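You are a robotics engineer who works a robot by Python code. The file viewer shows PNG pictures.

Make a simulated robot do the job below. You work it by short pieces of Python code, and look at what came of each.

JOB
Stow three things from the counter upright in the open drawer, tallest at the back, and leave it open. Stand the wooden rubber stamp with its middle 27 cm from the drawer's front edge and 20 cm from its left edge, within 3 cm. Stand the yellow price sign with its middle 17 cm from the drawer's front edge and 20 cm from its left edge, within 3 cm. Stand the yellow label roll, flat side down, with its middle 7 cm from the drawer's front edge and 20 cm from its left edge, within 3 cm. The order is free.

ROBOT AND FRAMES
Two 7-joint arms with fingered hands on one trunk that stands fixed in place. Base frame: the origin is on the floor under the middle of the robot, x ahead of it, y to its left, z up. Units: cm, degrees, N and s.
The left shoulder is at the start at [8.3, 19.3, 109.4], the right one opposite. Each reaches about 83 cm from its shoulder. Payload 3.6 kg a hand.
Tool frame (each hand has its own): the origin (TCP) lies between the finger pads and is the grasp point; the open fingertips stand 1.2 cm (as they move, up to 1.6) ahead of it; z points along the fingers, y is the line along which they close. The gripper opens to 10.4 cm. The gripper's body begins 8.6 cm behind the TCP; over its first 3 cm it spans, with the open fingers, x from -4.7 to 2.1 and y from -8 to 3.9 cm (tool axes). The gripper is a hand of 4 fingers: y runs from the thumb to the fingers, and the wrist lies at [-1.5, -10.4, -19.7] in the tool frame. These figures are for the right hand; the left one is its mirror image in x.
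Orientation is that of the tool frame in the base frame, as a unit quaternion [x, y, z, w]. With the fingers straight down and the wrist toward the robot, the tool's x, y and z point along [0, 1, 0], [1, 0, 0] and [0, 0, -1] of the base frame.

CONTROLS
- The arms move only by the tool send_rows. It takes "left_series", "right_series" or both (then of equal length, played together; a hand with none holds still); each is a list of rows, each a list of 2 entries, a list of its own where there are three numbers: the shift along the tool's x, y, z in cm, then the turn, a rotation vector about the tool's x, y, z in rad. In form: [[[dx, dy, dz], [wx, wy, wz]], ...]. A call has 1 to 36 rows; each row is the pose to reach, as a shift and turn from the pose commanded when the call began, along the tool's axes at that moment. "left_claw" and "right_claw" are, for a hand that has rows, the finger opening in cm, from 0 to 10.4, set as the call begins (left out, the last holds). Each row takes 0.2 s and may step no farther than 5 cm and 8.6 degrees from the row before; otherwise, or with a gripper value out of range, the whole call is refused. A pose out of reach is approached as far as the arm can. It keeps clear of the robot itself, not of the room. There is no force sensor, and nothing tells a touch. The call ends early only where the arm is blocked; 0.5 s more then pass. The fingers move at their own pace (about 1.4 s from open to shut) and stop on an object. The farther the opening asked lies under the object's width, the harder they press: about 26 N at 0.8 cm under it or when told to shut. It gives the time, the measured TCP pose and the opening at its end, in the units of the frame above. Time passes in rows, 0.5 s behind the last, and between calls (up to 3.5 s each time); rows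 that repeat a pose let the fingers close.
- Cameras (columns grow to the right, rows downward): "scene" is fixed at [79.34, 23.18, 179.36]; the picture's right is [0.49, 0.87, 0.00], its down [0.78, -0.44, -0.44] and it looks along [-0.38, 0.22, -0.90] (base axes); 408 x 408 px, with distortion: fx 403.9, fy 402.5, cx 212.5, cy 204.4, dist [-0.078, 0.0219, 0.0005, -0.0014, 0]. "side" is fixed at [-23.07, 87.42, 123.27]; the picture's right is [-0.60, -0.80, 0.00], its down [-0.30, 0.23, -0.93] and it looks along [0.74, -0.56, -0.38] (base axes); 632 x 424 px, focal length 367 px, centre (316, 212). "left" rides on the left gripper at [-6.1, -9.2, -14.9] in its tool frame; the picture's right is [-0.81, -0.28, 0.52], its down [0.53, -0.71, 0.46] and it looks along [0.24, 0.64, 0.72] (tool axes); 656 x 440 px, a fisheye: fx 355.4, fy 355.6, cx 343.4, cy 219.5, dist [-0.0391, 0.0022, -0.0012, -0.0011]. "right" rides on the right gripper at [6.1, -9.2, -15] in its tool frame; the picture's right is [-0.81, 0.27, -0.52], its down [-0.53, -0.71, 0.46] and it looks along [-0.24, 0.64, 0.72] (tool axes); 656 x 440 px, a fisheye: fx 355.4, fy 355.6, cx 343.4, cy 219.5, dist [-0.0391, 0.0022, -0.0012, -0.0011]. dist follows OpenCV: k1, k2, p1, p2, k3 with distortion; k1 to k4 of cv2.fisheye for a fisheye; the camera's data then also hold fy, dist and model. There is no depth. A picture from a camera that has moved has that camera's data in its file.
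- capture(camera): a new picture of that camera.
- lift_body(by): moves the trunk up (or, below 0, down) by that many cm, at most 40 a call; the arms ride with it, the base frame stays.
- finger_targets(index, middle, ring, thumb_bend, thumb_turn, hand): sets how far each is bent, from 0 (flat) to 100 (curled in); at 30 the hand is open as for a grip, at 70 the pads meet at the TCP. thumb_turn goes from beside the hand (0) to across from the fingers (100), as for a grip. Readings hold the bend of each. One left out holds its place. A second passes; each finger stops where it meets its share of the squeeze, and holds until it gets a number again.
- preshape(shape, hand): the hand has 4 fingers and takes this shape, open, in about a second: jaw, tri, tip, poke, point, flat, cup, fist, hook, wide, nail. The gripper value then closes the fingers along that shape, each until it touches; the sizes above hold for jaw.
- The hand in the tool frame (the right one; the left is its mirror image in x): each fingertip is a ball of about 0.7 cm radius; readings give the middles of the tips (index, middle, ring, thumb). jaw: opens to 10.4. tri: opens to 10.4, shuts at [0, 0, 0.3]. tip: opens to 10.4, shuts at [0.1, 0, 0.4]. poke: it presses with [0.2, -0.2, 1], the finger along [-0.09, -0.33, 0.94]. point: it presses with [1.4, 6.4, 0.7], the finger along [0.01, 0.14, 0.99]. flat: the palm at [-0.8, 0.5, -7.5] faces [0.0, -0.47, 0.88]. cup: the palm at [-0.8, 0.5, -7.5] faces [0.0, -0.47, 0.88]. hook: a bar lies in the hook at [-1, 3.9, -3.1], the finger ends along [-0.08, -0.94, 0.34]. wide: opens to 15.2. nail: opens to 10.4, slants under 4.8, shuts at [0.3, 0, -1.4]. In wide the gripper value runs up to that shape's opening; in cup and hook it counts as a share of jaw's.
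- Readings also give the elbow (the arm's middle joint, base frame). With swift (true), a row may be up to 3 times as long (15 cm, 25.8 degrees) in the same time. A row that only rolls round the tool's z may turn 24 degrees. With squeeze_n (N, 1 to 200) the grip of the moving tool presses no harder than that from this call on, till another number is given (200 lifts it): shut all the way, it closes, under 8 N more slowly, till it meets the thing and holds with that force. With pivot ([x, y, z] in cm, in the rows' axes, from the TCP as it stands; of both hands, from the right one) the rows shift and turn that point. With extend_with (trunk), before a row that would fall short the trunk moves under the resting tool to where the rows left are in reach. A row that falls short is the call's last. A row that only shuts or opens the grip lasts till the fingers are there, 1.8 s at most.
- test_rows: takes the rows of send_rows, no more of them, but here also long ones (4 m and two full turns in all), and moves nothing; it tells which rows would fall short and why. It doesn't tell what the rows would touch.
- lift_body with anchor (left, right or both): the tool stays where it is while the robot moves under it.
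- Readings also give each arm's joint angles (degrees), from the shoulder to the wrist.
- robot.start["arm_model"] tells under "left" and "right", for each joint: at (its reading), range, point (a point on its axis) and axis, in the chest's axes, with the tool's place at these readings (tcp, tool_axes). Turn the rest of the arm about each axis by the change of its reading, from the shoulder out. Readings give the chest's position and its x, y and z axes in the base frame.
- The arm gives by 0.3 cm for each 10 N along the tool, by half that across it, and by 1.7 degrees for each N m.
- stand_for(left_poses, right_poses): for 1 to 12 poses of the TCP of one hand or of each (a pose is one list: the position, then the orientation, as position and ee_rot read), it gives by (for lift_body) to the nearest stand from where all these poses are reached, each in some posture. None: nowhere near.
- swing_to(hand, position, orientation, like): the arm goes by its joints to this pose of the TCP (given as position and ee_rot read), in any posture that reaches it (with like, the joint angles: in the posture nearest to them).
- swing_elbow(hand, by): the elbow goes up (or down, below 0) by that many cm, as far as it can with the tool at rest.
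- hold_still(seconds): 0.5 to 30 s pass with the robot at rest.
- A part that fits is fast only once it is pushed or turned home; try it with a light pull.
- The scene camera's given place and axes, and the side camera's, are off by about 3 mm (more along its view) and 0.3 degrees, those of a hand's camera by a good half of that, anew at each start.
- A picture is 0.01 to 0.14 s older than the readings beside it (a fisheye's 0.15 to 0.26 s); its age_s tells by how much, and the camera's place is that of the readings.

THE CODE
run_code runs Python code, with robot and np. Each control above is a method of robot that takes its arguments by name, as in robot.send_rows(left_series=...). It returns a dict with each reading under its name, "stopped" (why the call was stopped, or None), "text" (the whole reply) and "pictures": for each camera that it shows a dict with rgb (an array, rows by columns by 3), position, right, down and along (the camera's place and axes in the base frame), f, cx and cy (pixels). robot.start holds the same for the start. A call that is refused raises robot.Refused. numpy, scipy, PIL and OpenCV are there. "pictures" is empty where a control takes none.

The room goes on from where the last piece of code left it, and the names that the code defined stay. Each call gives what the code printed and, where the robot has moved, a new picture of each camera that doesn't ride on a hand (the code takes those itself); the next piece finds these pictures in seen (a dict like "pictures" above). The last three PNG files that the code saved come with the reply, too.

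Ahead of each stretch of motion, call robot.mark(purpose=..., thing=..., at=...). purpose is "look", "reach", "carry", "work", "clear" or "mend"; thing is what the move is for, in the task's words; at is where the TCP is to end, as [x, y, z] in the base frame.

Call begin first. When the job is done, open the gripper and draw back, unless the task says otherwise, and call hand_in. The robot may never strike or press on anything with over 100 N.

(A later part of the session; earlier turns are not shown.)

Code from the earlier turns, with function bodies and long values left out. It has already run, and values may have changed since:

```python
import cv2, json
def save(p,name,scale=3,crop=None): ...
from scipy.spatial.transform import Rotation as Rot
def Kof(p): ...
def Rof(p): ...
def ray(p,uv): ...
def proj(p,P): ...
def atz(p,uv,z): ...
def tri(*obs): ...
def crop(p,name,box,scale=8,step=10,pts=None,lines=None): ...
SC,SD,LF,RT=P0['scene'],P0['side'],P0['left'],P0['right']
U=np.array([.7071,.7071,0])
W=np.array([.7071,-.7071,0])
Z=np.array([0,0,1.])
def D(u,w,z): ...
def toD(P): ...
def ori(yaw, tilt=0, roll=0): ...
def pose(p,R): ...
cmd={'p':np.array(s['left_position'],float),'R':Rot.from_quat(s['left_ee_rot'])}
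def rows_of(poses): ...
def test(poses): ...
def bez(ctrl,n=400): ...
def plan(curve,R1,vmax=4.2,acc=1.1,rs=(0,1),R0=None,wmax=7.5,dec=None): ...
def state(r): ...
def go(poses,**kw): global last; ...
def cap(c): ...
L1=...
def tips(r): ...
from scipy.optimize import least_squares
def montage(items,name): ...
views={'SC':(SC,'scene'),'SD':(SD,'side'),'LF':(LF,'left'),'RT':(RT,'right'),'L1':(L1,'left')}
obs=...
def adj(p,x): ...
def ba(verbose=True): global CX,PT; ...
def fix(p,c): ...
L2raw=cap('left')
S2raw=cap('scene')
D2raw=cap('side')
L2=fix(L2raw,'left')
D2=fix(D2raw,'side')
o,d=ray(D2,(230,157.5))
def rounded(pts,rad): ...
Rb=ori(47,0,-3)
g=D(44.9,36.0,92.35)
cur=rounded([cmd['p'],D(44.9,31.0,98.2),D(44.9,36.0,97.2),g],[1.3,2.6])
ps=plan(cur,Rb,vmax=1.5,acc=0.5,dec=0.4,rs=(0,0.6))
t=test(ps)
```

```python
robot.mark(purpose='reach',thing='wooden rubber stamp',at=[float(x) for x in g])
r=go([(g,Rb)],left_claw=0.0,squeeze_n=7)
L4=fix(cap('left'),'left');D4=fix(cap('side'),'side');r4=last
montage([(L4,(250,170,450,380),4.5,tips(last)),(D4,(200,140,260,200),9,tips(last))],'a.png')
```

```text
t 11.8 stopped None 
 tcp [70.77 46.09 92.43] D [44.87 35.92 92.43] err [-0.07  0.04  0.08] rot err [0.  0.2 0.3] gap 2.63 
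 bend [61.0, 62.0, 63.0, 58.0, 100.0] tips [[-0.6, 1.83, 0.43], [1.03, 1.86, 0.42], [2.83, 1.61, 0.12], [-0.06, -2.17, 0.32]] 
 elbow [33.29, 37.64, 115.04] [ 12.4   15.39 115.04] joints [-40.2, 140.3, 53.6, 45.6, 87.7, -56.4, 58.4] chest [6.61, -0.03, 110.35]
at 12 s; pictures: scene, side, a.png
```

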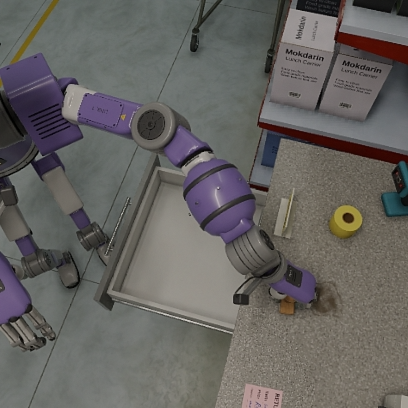

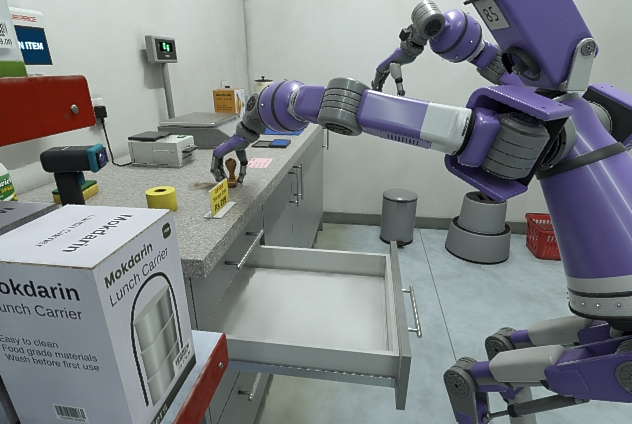

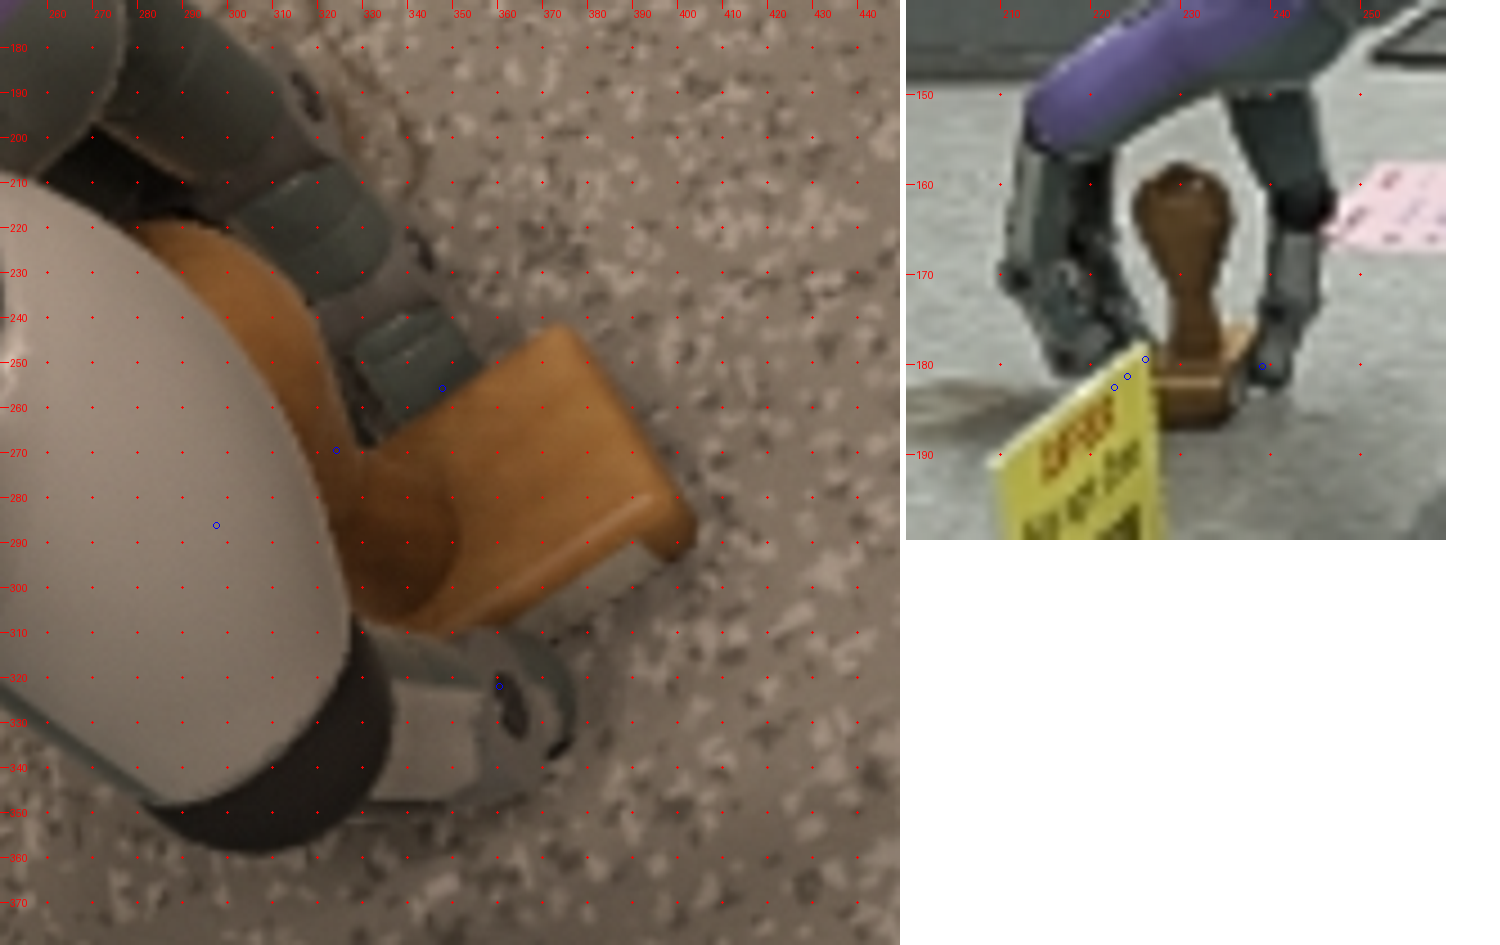

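```python
Rp=ori(43,0,-3)
pre=D(26.45,20.1,66.4)
cur=rounded([cmd['p'],D(44.9,36,97),D(26.45,27,97),D(26.45,20.1,76),pre],[(3.2,5),(6,6),(8,7)])
ps=plan(cur,Rp,vmax=4.0,acc=0.8,dec=0.8)
for p,R in ps: print(toD(p))
t=test(ps)
if 'every row is in reach' in t['text']:
    robot.mark(purpose='carry',thing='wooden rubber stamp',at=[float(x) for x in pre])
    r=go(ps)
    L5raw=cap('left');L5=fix(L5raw,'left');D5=fix(cap('side'),'side');r5=last
    fl=[[D(0,0,61.97),D(0,39.87,61.97),D(45,39.87,61.97),D(45,0,61.97),D(0,0,61.97)],[D(0,39.87,69.2),D(39,39.87,69.2)]]
    crop(L5,'a.png',(0,0,656,440),2.2,step=50,lines=fl)
    montage([(L5,(250,170,450,380),4,tips(last)),(D5,(235,240,310,325),9,tips(last),fl)],'b.png')
```

```text
[44.9  36.   92.78]
[44.9  36.   93.94]
[44.32 35.72 95.68]
[42.25 34.71 96.83]
[39.24 33.24 97.  ]
[35.81 31.57 97.  ]
[32.37 29.89 97.  ]
[29.06 28.1  96.47]
[26.88 26.24 94.05]
[26.45 24.87 90.53]
[26.45 23.68 86.89]
[26.45 22.48 83.25]
[26.45 21.44 79.57]
[26.45 20.67 75.83]
[26.45 20.25 72.5 ]
[26.45 20.11 69.88]
[26.45 20.1  67.99]
[26.45 20.1  66.83]
[26.45 20.1  66.4 ]
every row is in reach
left fingertips at the last pose, as now bent (base frame): [[48.4, 45.1, 66.1], [47.1, 46.3, 66.0], [45.8, 47.4, 66.2], [45.0, 42.7, 66.2]]
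t 16.1 stopped None 
 tcp [46.56 44.34 66.53] D [26.52 20.04 66.53] err [0.   0.09 0.13] rot err [-0.1  0.3 -0.2] gap 2.51 
 bend [61.0, 62.0, 63.0, 59.0, 100.0] tips [[-0.6, 1.83, 0.43], [1.03, 1.86, 0.42], [2.67, 1.6, -0.05], [0.05, -2.36, 0.25]] 
 elbow [21.34, 47.7, 108.49] [ 11.06  -0.17 108.49] joints [-48.3, 111.2, 31.2, 103.3, 23.9, -46.0, 123.8] chest [6.61, 0.06, 110.08]
at 16 s; pictures: scene, side, a.png, b.png
```

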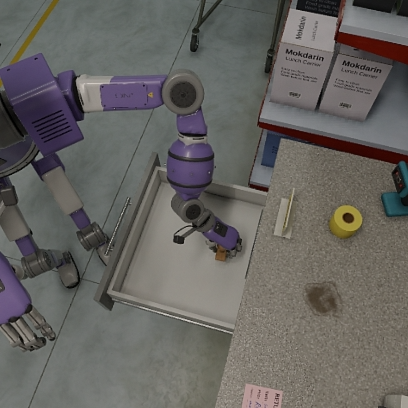

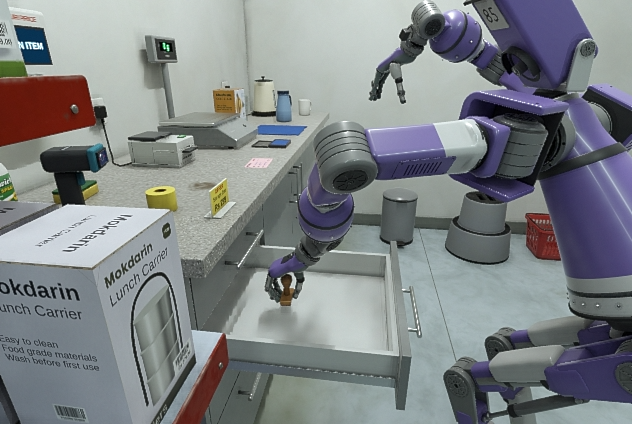

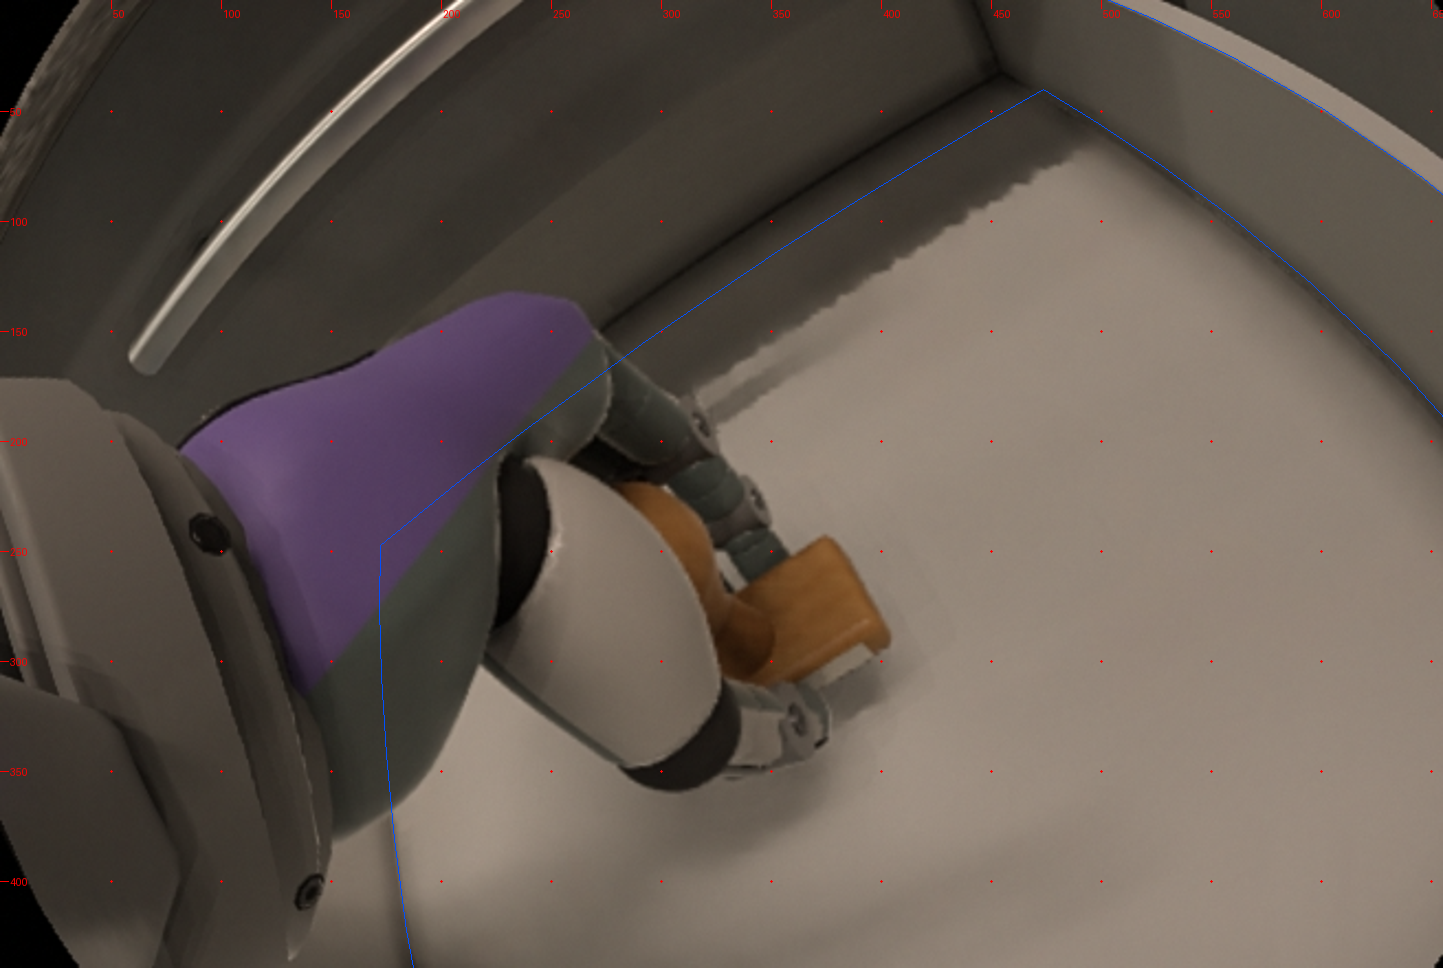

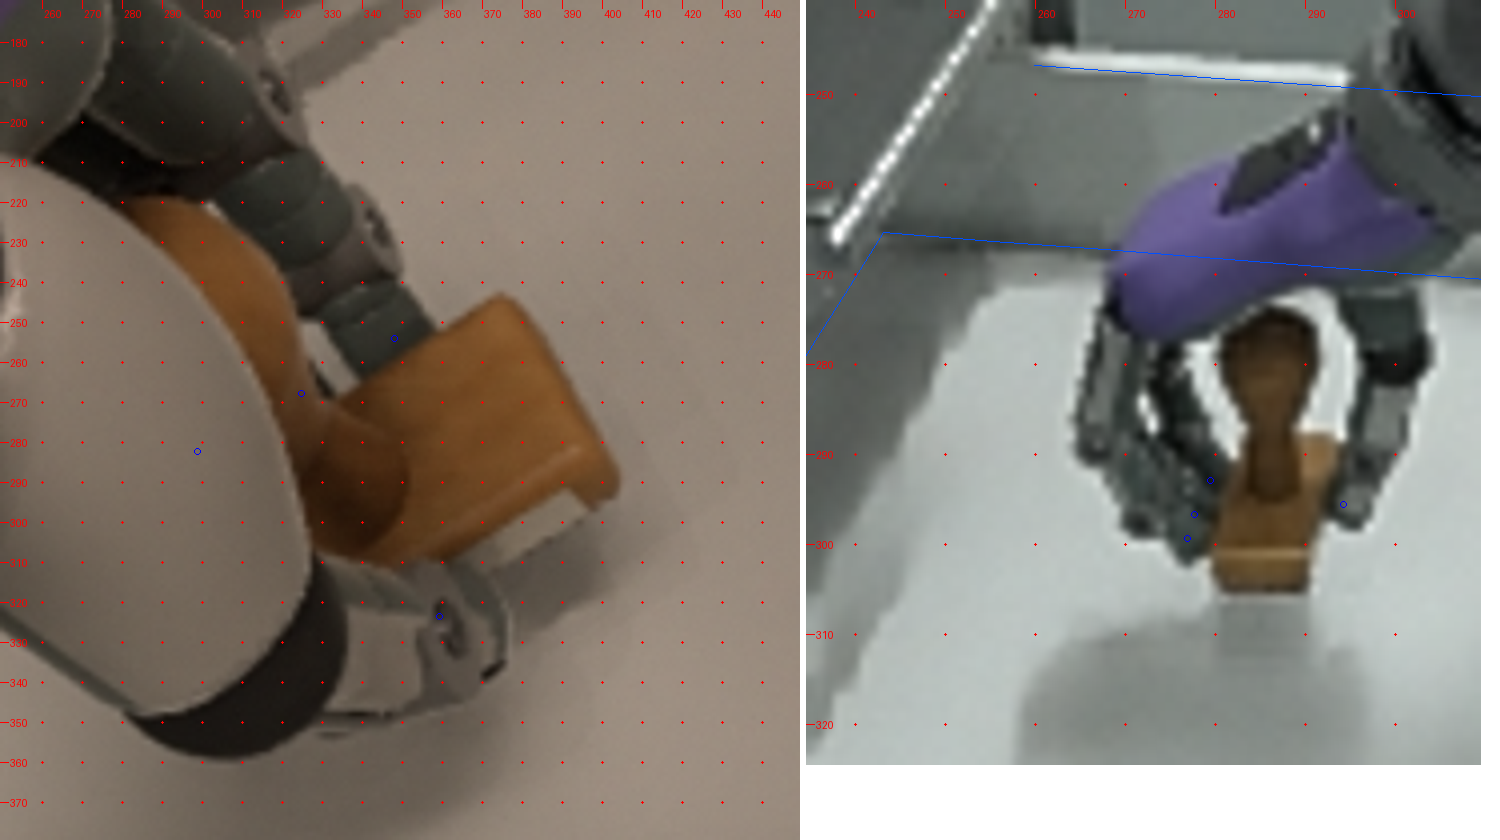

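```python
def seam(p,line_fn,ts,zs):
    g=cv2.GaussianBlur(np.asarray(p['rgb']).astype(np.float32).mean(2),(0,0),0.5); out=[]
    for z in zs:
        uv=proj(p,[line_fn(t,z) for t in ts]).astype(np.float32)
        out.append(cv2.remap(g,uv[:,0][None],uv[:,1][None],cv2.INTER_CUBIC).mean())
    return np.array(out)
zs=np.arange(61,63,0.1)
SDf,LFf,SCf=fix(SD,'side'),fix(LF,'left'),fix(SC,'scene')
for n,p,fn,ts in [('L5 right',L5,lambda t,z:D(t,39.87,z),np.linspace(24,36,60)),('side right',SDf,lambda t,z:D(t,39.87,z),np.linspace(3,30,60)),('LF right',LFf,lambda t,z:D(t,39.87,z),np.linspace(3,30,60)),('scene left',SCf,lambda t,z:D(t,0,z),np.linspace(3,30,60))]:
    v=seam(p,fn,ts,zs);print(n,round(zs[v.argmin()],2),v.round())
```

```text
L5 right 61.7 [76. 75. 73. 70. 65. 61. 60. 59. 59. 61. 63. 65. 67. 69. 71. 73. 75. 76.
 78. 79.]
side right 62.1 [161. 159. 157. 155. 151. 145. 136. 126. 116. 108. 103. 101. 102. 104.
 107. 110. 113. 117. 121. 124.]
LF right 62.0 [101.  99.  96.  94.  91.  89.  87.  86.  84.  84.  83.  84.  84.  85.
  86.  87.  88.  89.  91.  92.]
scene left 62.5 [109. 108. 107. 105. 104. 101.  99.  97.  94.  92.  89.  87.  86.  84.
  84.  83.  83.  84.  84.  85.]
at 16 s; pictures: none, as the robot has not moved
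```

```python
g=D(26.45,20.1,63.17)
ps=plan(bez([cmd['p'],g]),Rp,vmax=1.2,acc=0.6,dec=0.3)
print(len(ps))
robot.mark(purpose='carry',thing='wooden rubber stamp',at=[float(x) for x in g])
r=go(ps)
L6=fix(cap('left'),'left');D6=fix(cap('side'),'side')
montage([(L6,(250,170,450,380),4,tips(last)),(D6,(255,265,315,325),11,tips(last))],'a.png')
```

```text
6
t 17.8 stopped None 
 tcp [46.6  44.34 63.28] D [26.54 20.07 63.28] err [0.04 0.09 0.11] rot err [-0.1  0.3 -0.2] gap 2.51 
 bend [61.0, 62.0, 63.0, 59.0, 100.0] tips [[-0.6, 1.83, 0.43], [1.03, 1.86, 0.42], [2.76, 1.61, -0.02], [0.05, -2.36, 0.25]] 
 elbow [23.13, 46.67, 107.03] [ 11.6    1.82 107.03] joints [-56.2, 115.8, 32.7, 97.8, 19.6, -43.4, 131.6] chest [6.47, 0.07, 110.38]
at 18 s; pictures: scene, side, a.png
```

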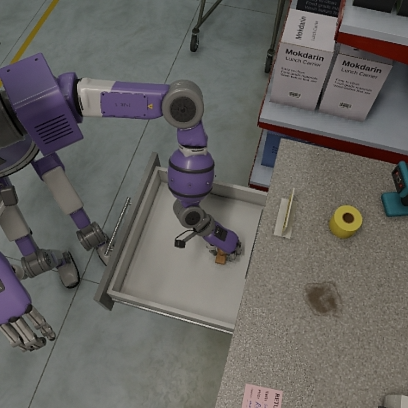

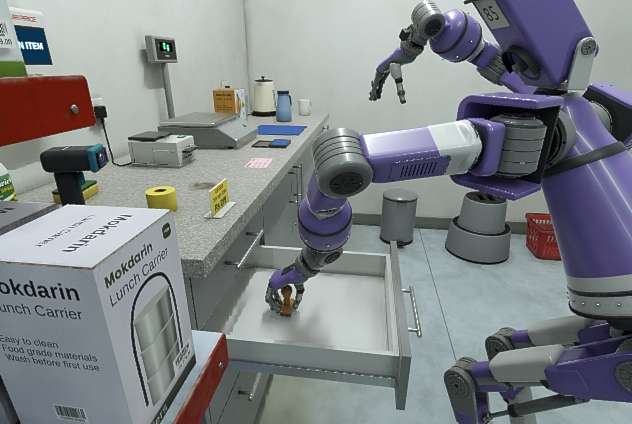

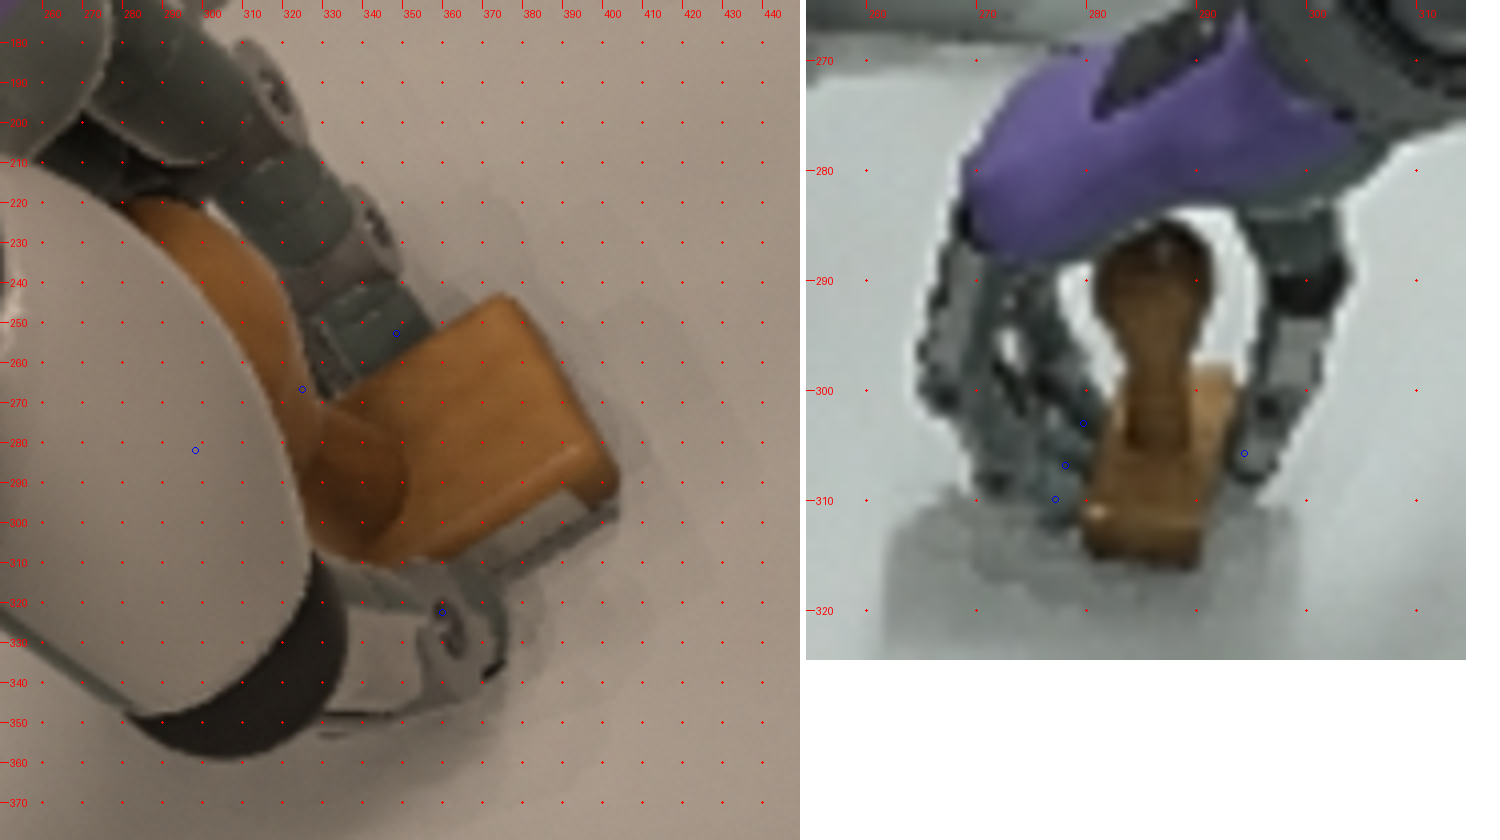

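```python
Rg=ori(45.4,0,0)
sc_=(PT['sTL']+PT['sTR'])/2; print(toD(sc_))
pre=D(40.6,16.85,101.0)
cur=rounded([cmd['p'],D(26.3,20.1,74),D(26.0,18.5,104),D(40.6,16.85,104.5),pre],[3,(9,7),(5,2.8)])
ps=plan(cur,Rg,vmax=4.4,acc=1.0,dec=0.8,rs=(0.25,0.9))
for p,R in ps: print(toD(p))
t=test(ps)
if 'every row is in reach' in t['text']:
    robot.mark(purpose='clear',thing='wooden rubber stamp',at=[float(x) for x in cmd['p']])
    r=go([(cmd['p'],cmd['R'])],left_claw=5.6)
    robot.mark(purpose='reach',thing='yellow price sign',at=[float(x) for x in pre])
    r=go(ps)
    L7raw=cap('left');L7=fix(L7raw,'left');D7=fix(cap('side'),'side');r7=last
    sl=[[PT['sTL'],PT['sTR']],[PT['sBL'],PT['sBR']]]
    montage([(L7,(230,190,500,440),3.3,tips(last),sl),(D7,(185,140,245,230),9,tips(last),sl)],'a.png')
    save(L7,'b.png',2)
```

```text
[40.57 16.25 97.47]
[26.44 20.1  63.7 ]
[26.42 20.1  65.14]
[26.39 20.1  67.51]
[26.34 20.1  70.79]
[26.29 20.03 74.88]
[26.25 19.83 79.09]
[26.21 19.6  83.3 ]
[26.16 19.38 87.52]
[26.12 19.15 91.73]
[26.1  18.93 95.94]
[ 26.82  18.62 100.06]
[ 29.37  18.16 103.28]
[ 33.24  17.68 104.25]
[ 36.58  17.3  104.33]
[ 39.14  17.01 103.86]
[ 40.45  16.87 102.58]
[ 40.6   16.85 101.43]
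[ 40.6   16.85 101.  ]
every row is in reach
left fingertips at the last pose, as now bent (base frame): [[56.0, 57.5, 100.7], [54.7, 58.6, 100.7], [53.5, 59.6, 101.1], [52.6, 54.9, 100.8]]
t 19.3 stopped None 
 tcp [46.61 44.33 63.3 ] D [26.54 20.08 63.3 ] err [0.05 0.08 0.13] rot err [-0.1  0.3 -0.2] gap 5.65 
 bend [48.0, 48.0, 48.0, 48.0, 100.0] tips [[-0.61, 3.52, 0.41], [1.08, 3.47, 0.36], [2.81, 3.56, -0.01], [0.03, -3.68, 0.21]] 
 elbow [23.13, 46.67, 107.03] [ 11.6    1.82 107.03] joints [-56.2, 115.8, 32.7, 97.8, 19.6, -43.4, 131.6] chest [6.47, 0.07, 110.38]
t 23.2 stopped None 
 tcp [ 54.41  56.56 101.08] D [ 40.71  16.95 101.08] err [0.15 0.01 0.08] rot err [-0.2 -0.2  0.2] gap 5.65 
 bend [48.0, 48.0, 48.0, 48.0, 100.0] tips [[-0.61, 3.52, 0.41], [1.08, 3.47, 0.36], [2.81, 3.56, -0.01], [-0.04, -3.61, 0.32]] 
 elbow [17.46, 47.99, 117.27] [  8.52  -3.12 117.27] joints [-5.6, 108.4, 43.6, 79.0, 75.6, -71.0, 50.3] chest [6.59, 0.06, 110.26]
at 23 s; pictures: scene, side, a.png, b.png
```

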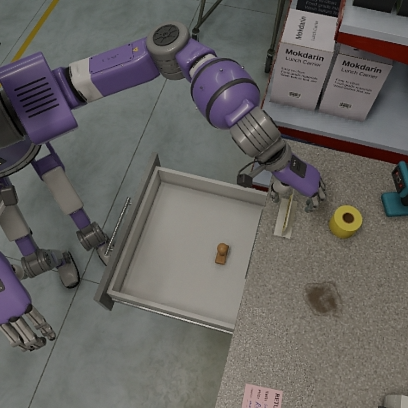

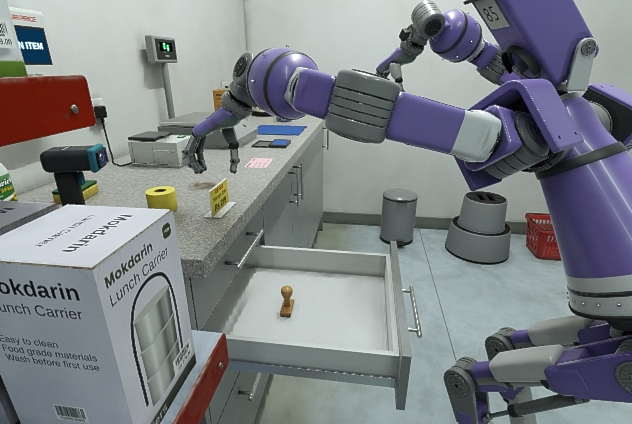

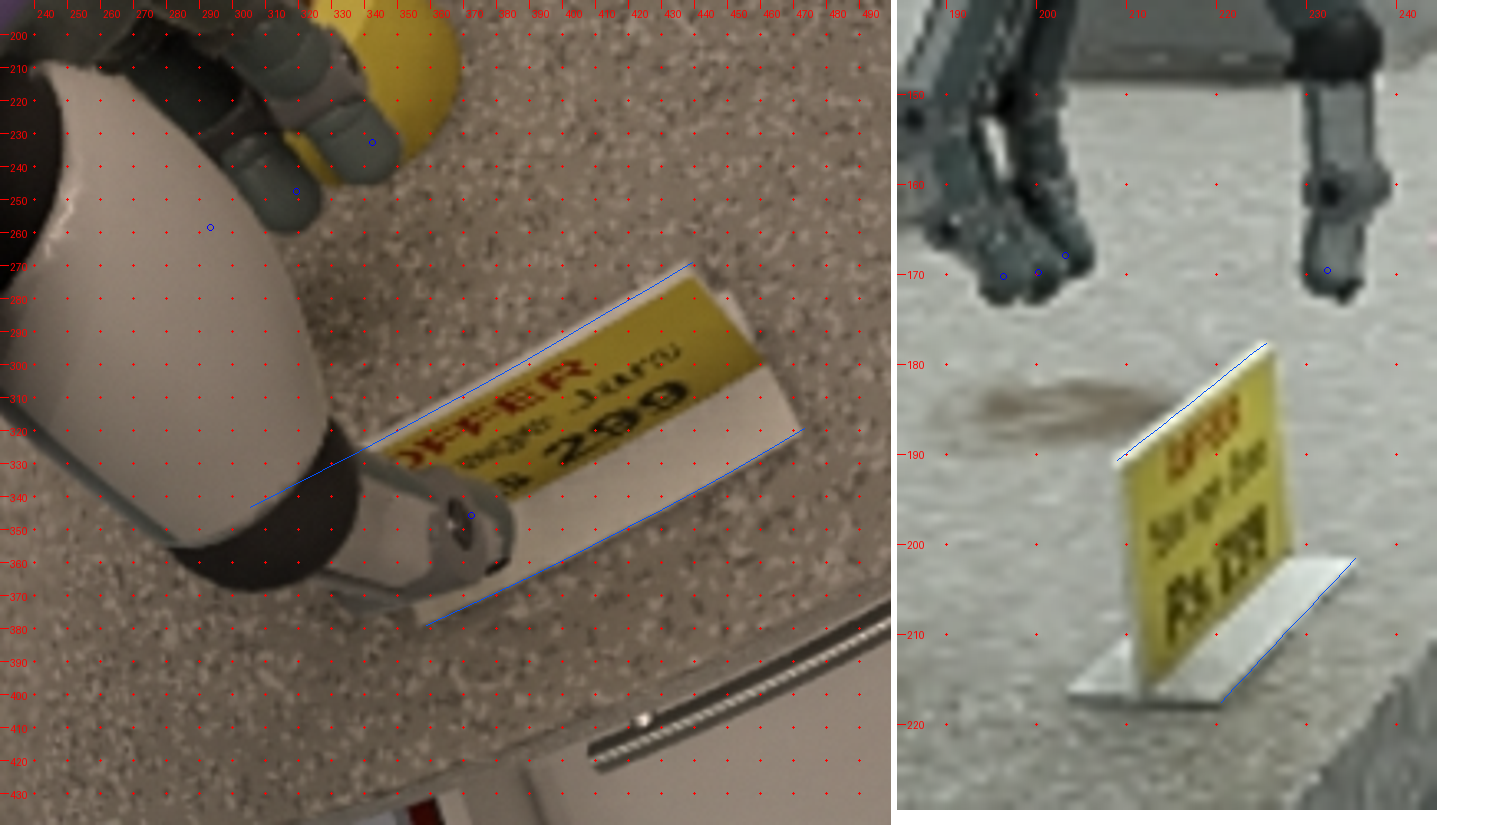

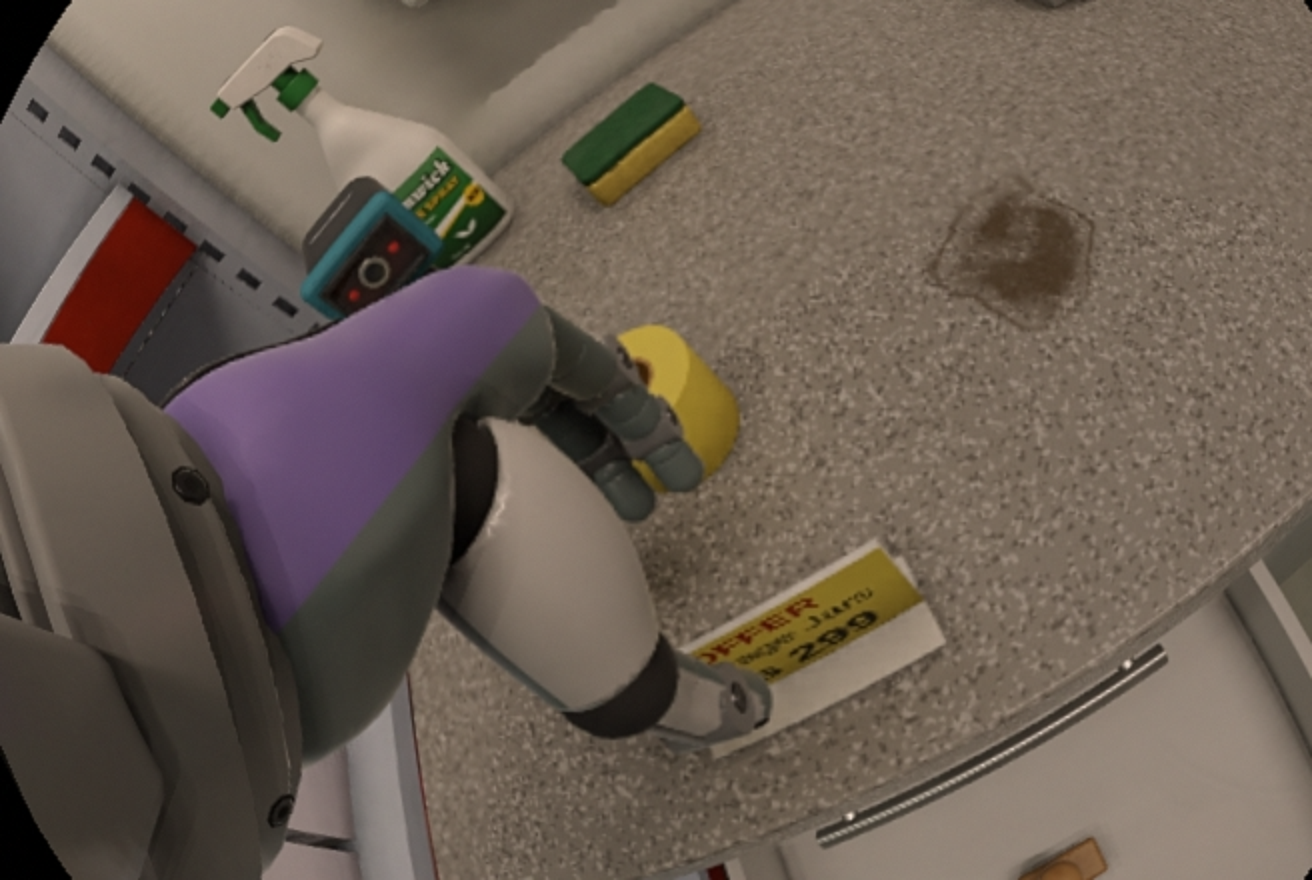

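```python
g=D(40.53,16.75,95.4)
ps=plan(bez([cmd['p'],g]),Rg,vmax=2.0,acc=0.9,dec=0.6)
print(len(ps))
robot.mark(purpose='reach',thing='yellow price sign',at=[float(x) for x in g])
r=go(ps,left_claw=3.0)
r=go([(g,Rg)],left_claw=0.0,squeeze_n=7)
L8=fix(cap('left'),'left');D8=fix(cap('side'),'side');r8=last
montage([(L8,(230,170,500,420),3.3,tips(last),sl),(D8,(185,140,245,230),9,tips(last),sl)],'a.png')
```

```text
6
t 24.8 stopped None 
 tcp [54.21 56.56 95.46] D [40.57 16.81 95.46] err [ 0.07 -0.01  0.06] rot err [-0.1 -0.1  0.2] gap 3.17 
 bend [59.0, 58.0, 58.0, 57.0, 100.0] tips [[-0.59, 2.12, 0.43], [1.14, 2.15, 0.29], [2.73, 2.39, 0.16], [-0.04, -2.26, 0.3]] 
 elbow [16.57, 48.68, 115.27] [  8.38  -4.24 115.27] joints [-9.6, 105.6, 40.5, 82.7, 72.0, -64.9, 55.3] chest [6.6, 0.05, 110.26]
t 26.9 stopped None 
 tcp [54.23 56.55 95.49] D [40.57 16.83 95.49] err [ 0.09 -0.02  0.09] rot err [-0.2 -0.2  0.2] gap 0.11 
 bend [70.0, 71.0, 72.0, 68.0, 100.0] tips [[-0.47, 0.65, 0.47], [0.94, 0.3, 0.38], [2.79, 0.04, -0.03], [-0.08, -1.06, 0.17]] 
 elbow [16.57, 48.68, 115.27] [  8.38  -4.24 115.27] joints [-9.5, 105.6, 40.6, 82.7, 72.0, -64.9, 55.3] chest [6.6, 0.05, 110.26]
at 27 s; pictures: scene, side, a.png
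```

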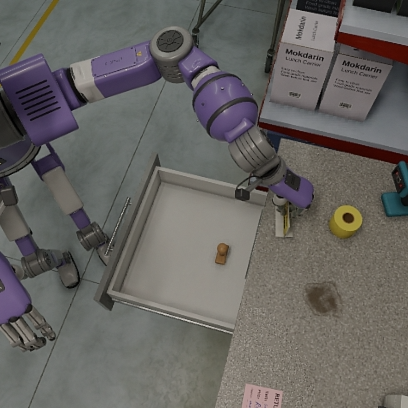

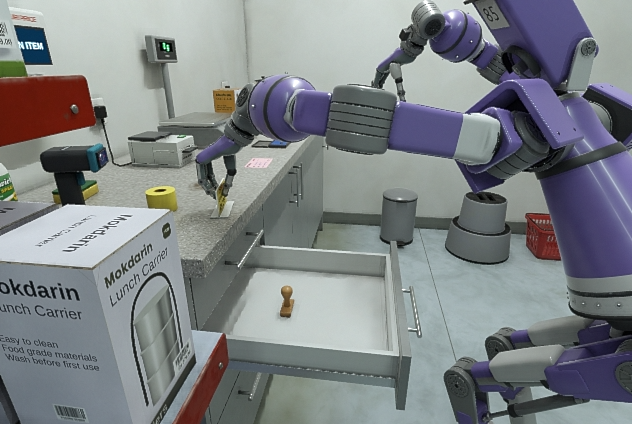

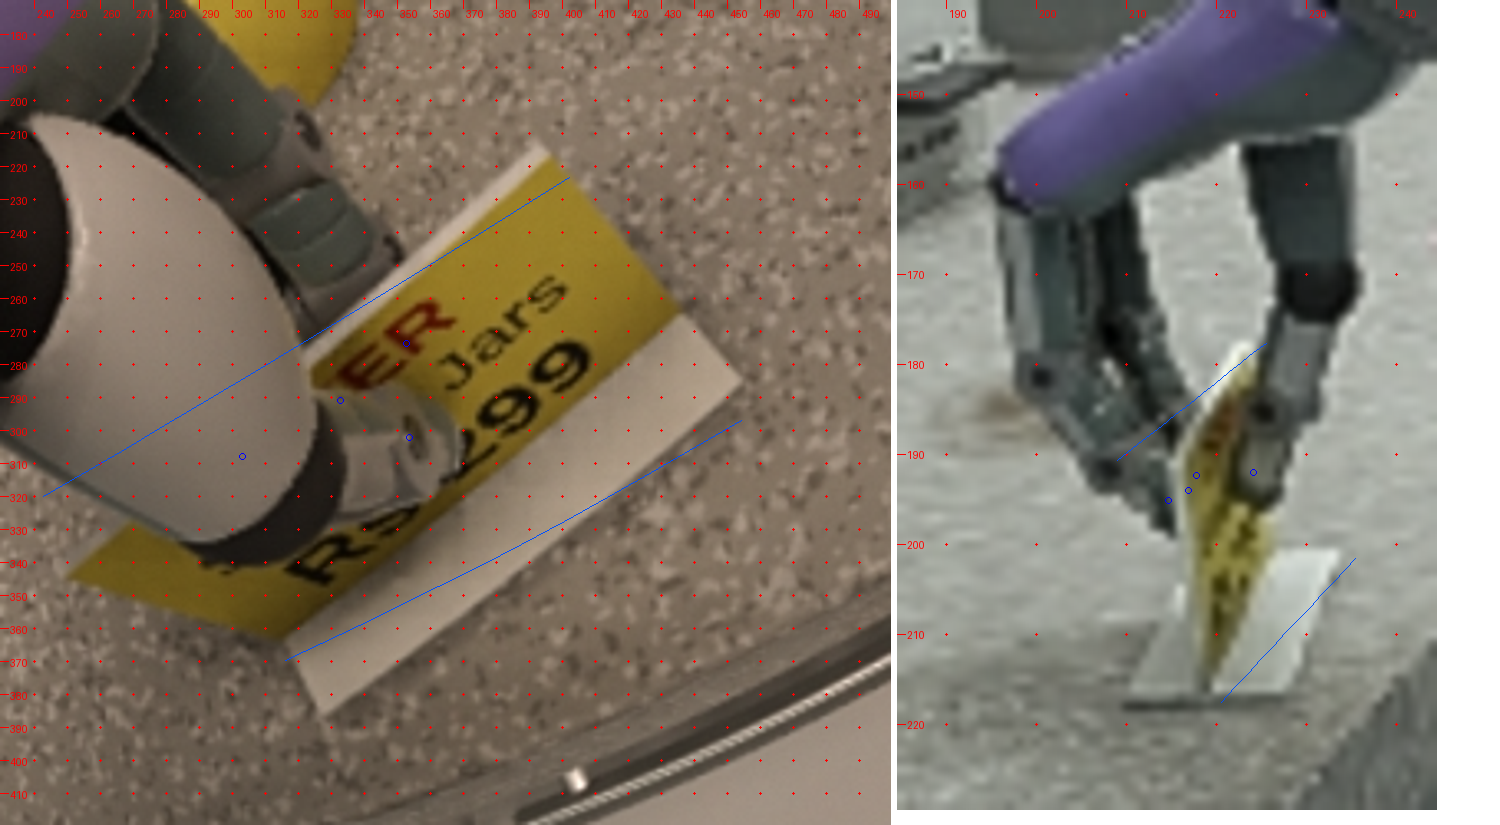

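```python
Bd=Rot.from_matrix(np.array([U,-W,Z]).T)  # local x=u, y=left, z=up
def fitpose(items,p0,R0):
    def res(x):
        R=Rot.from_rotvec(x[3:])*R0
        return np.concatenate([proj(p,x[:3]+R.apply(m))[0]-uv for p,m,uv in items])
    f=least_squares(res,np.r_[p0,0,0,0]); R=Rot.from_rotvec(f.x[3:])*R0
    print('pos',toD(f.x[:3]),'euler in drawer axes (about u, left, z)',(Bd.inv()*R).as_euler('xyz',degrees=True).round(1),'res',f.fun.round(1))
    return f.x[:3],R
SM={'trn':(-.2,-5,6.47),'trf':(.2,-5,6.47),'tln':(-.2,5,6.47),'pbr':(-.2,-5,.35),'pbl':(-.2,5,.35),'bnr':(-2,-5,.35),'bnl':(-2,5,.35),'bfl':(2,5,.35)}
it=[(L8,SM['trn'],(397,217.5)),(L8,SM['trf'],(392.5,212.5)),(L8,SM['tln'],(250,343.5)),(L8,SM['pbr'],(436,264)),(L8,SM['bnr'],(454.5,285)),(L8,SM['bnl'],(329,385.5)),(L8,SM['pbl'],(316,363)),(D8,SM['bnr'],(234,200.7)),(D8,SM['bnl'],(228,216.5)),(D8,SM['bfl'],(210,216.5))]
sp,sR=fitpose(it,D(40.5,16.2,91),Bd)
Rt=Rot.from_quat(r8['left_ee_rot']);pt=np.array(r8['left_position'])
sp_t=Rt.inv().apply(sp-pt);sR_t=Rt.inv()*sR;print(sp_t)
S7=fix(seen['scene'],'scene')
montage([(S7,(205,232,240,272),14,None),(D8,(270,278,305,325),12,None)],'a.png')
```

```text
pos [40.21 16.23 90.93] euler in drawer axes (about u, left, z) [ 0.1  0.2 12.1] res [ 0.1 -0.5  0.  -0.5 -0.4  1.1  1.1  0.4  0.3 -0.3 -1.2 -0.   0.4  0.2
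 -0.7  0.7 -0.9  0.7 -1.2  1.2]
[ 0.61121642 -0.37415987  4.55428613]
at 27 s; pictures: a.png
```

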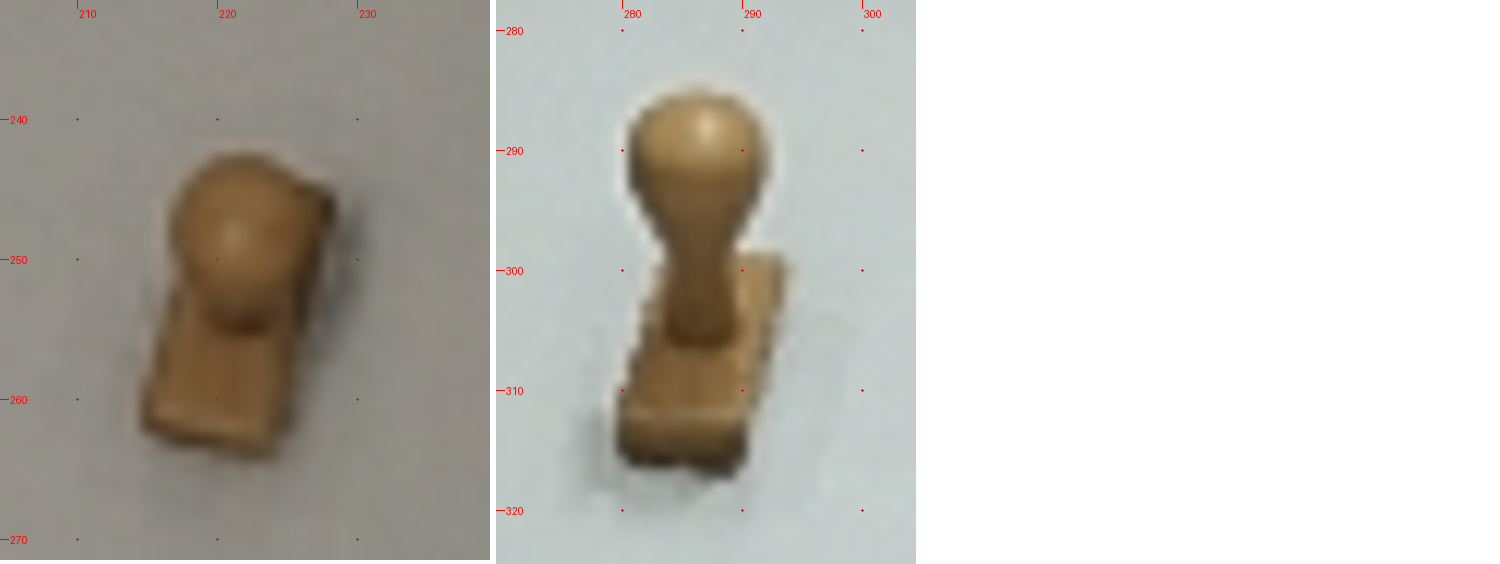

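```python
k,e=tri((S7,(221.7,247.7)),(D8,(286.3,290.2)));print('stamp knob',toD(k),e,'floor ~',k[2]-6.17)
Rq=Bd*sR_t.inv()
pre=D(16.4,19.8,61.85+3)-Rq.apply(sp_t)
print(toD(pre))
q=toD(pre)
cur=rounded([cmd['p'],cmd['p']+[0,0,4],D(q[0],q[1],99.5),pre],[(2.8,4),(11,16)])
ps=plan(cur,Rq,vmax=4.0,acc=0.8,dec=0.8,rs=(0.1,0.8))
for p,R in ps: print(toD(p))
t=test(ps)
if 'every row is in reach' in t['text']:
    robot.mark(purpose='carry',thing='yellow price sign',at=[float(x) for x in pre])
    r=go(ps)
    L9=fix(cap('left'),'left');D9=fix(cap('side'),'side');r9=last
    Rt=Rot.from_quat(r9['left_ee_rot']);pt=np.array(r9['left_position'])
    mp=pt+Rt.apply(sp_t+sR_t.apply(list(SM.values())))
    montage([(L9,(230,170,500,420),3.3,mp),(D9,(295,270,355,345),9,mp)],'a.png')
```

```text
stamp knob [26.12 19.46 68.06] [0.01, 0.01] floor ~ 61.89
[16.61 20.45 69.41]
[40.53 16.75 95.86]
[40.49 16.76 97.1 ]
[39.46 16.92 98.76]
[36.78 17.33 99.41]
[33.21 17.88 99.43]
[29.29 18.49 99.45]
[25.37 19.09 99.3 ]
[21.73 19.66 97.9 ]
[19.05 20.07 95.05]
[17.52 20.31 91.41]
[16.81 20.42 87.51]
[16.61 20.45 83.54]
[16.61 20.45 79.57]
[16.61 20.45 75.96]
[16.61 20.45 73.14]
[16.61 20.45 71.11]
[16.61 20.45 69.87]
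[16.61 20.45 69.41]
every row is in reach
left fingertips at the last pose, as now bent (base frame): [[40.7, 36.9, 69.1], [39.6, 38.0, 69.1], [38.3, 39.4, 69.5], [39.1, 36.4, 69.3]]
t 30.9 stopped None 
 tcp [39.81 36.9  69.44] D [16.48 20.53 69.44] err [-0.04 -0.15  0.03] rot err [-0.   0.2 -0.1] gap 0.01 
 bend [70.0, 71.0, 72.0, 67.0, 100.0] tips [[-0.66, 0.47, 0.4], [1.17, 0.25, 0.41], [2.68, -0.07, -0.01], [-0.08, -1.06, 0.17]] 
 elbow [19.32, 48.53, 110.58] [ 10.22  -2.18 110.58] joints [-35.7, 108.2, 17.4, 126.1, 13.7, -59.3, 124.9] chest [6.69, 0.05, 110.28]
at 31 s; pictures: scene, side, a.png
```

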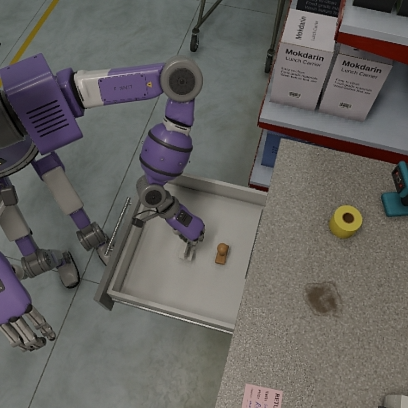

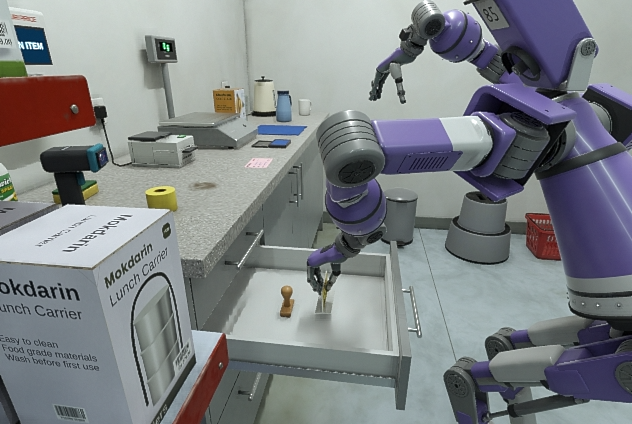

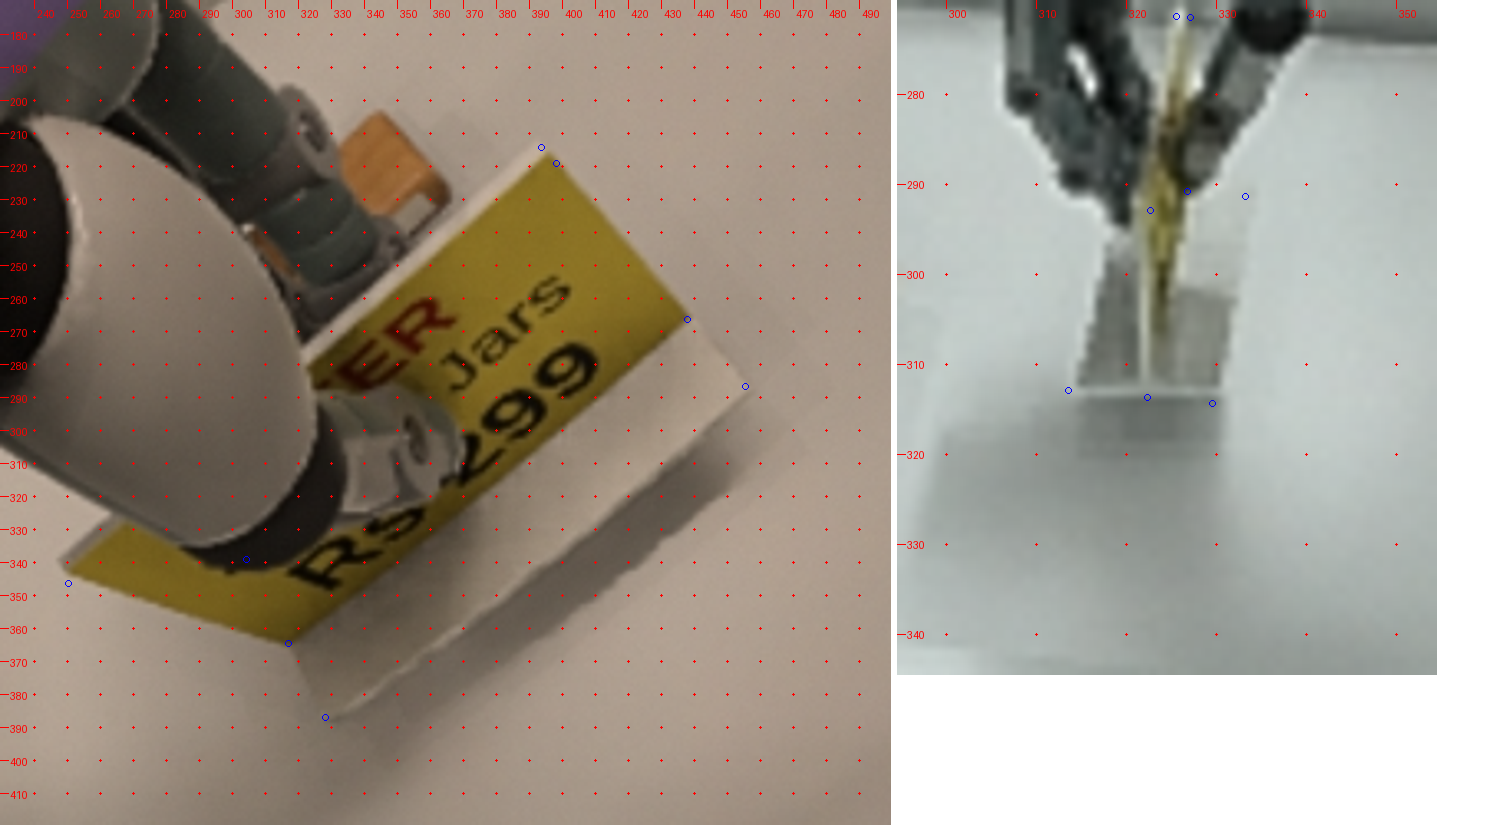

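```python
g=cmd['p']+[0,0,-3.05]
ps=plan(bez([cmd['p'],g]),cmd['R'],vmax=1.2,acc=0.6,dec=0.3)
robot.mark(purpose='carry',thing='yellow price sign',at=[float(x) for x in g])
r=go(ps)
L10=fix(cap('left'),'left');D10=fix(cap('side'),'side');r10=last
Rt=Rot.from_quat(last['left_ee_rot']);pt=np.array(last['left_position'])
mp=pt+Rt.apply(sp_t+sR_t.apply(list(SM.values())))
montage([(L10,(230,170,500,420),3.3,mp),(D10,(295,270,355,345),9,mp)],'a.png')
# roll size from earlier pictures
L1f=fix(L1,'left')
def circ(c,r,z): return [np.array([c[0]+r*np.cos(a),c[1]+r*np.sin(a),z]) for a in np.linspace(0,2*np.pi,25)]
rl=[circ(PT['roll'],3.25,95.77),circ(PT['roll'],3.25,91.0)]
montage([(L1f,(210,310,310,400),6,None,rl),(L7,(295,150,385,255),6,None,rl),(SCf,(320,195,370,245),10,None,rl),(SDf,(138,178,185,218),12,None,rl)],'b.png')
```

```text
t 32.6 stopped None 
 tcp [39.75 37.02 66.34] D [16.52 20.4  66.34] err [-0.1  -0.03 -0.02] rot err [-0.   0.2 -0.1] gap 0.14 
 bend [71.0, 71.0, 72.0, 67.0, 100.0] tips [[-0.61, 0.52, 0.22], [1.18, 0.2, 0.41], [2.68, -0.07, -0.01], [-0.08, -1.06, 0.17]] 
 elbow [21.69, 47.85, 109.34] [ 1.1410e+01 -3.0000e-02  1.0934e+02] joints [-45.5, 112.6, 21.1, 121.5, 9.5, -58.2, 132.0] chest [6.69, 0.05, 110.28]
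at 33 s; pictures: scene, side, a.png, b.png
```

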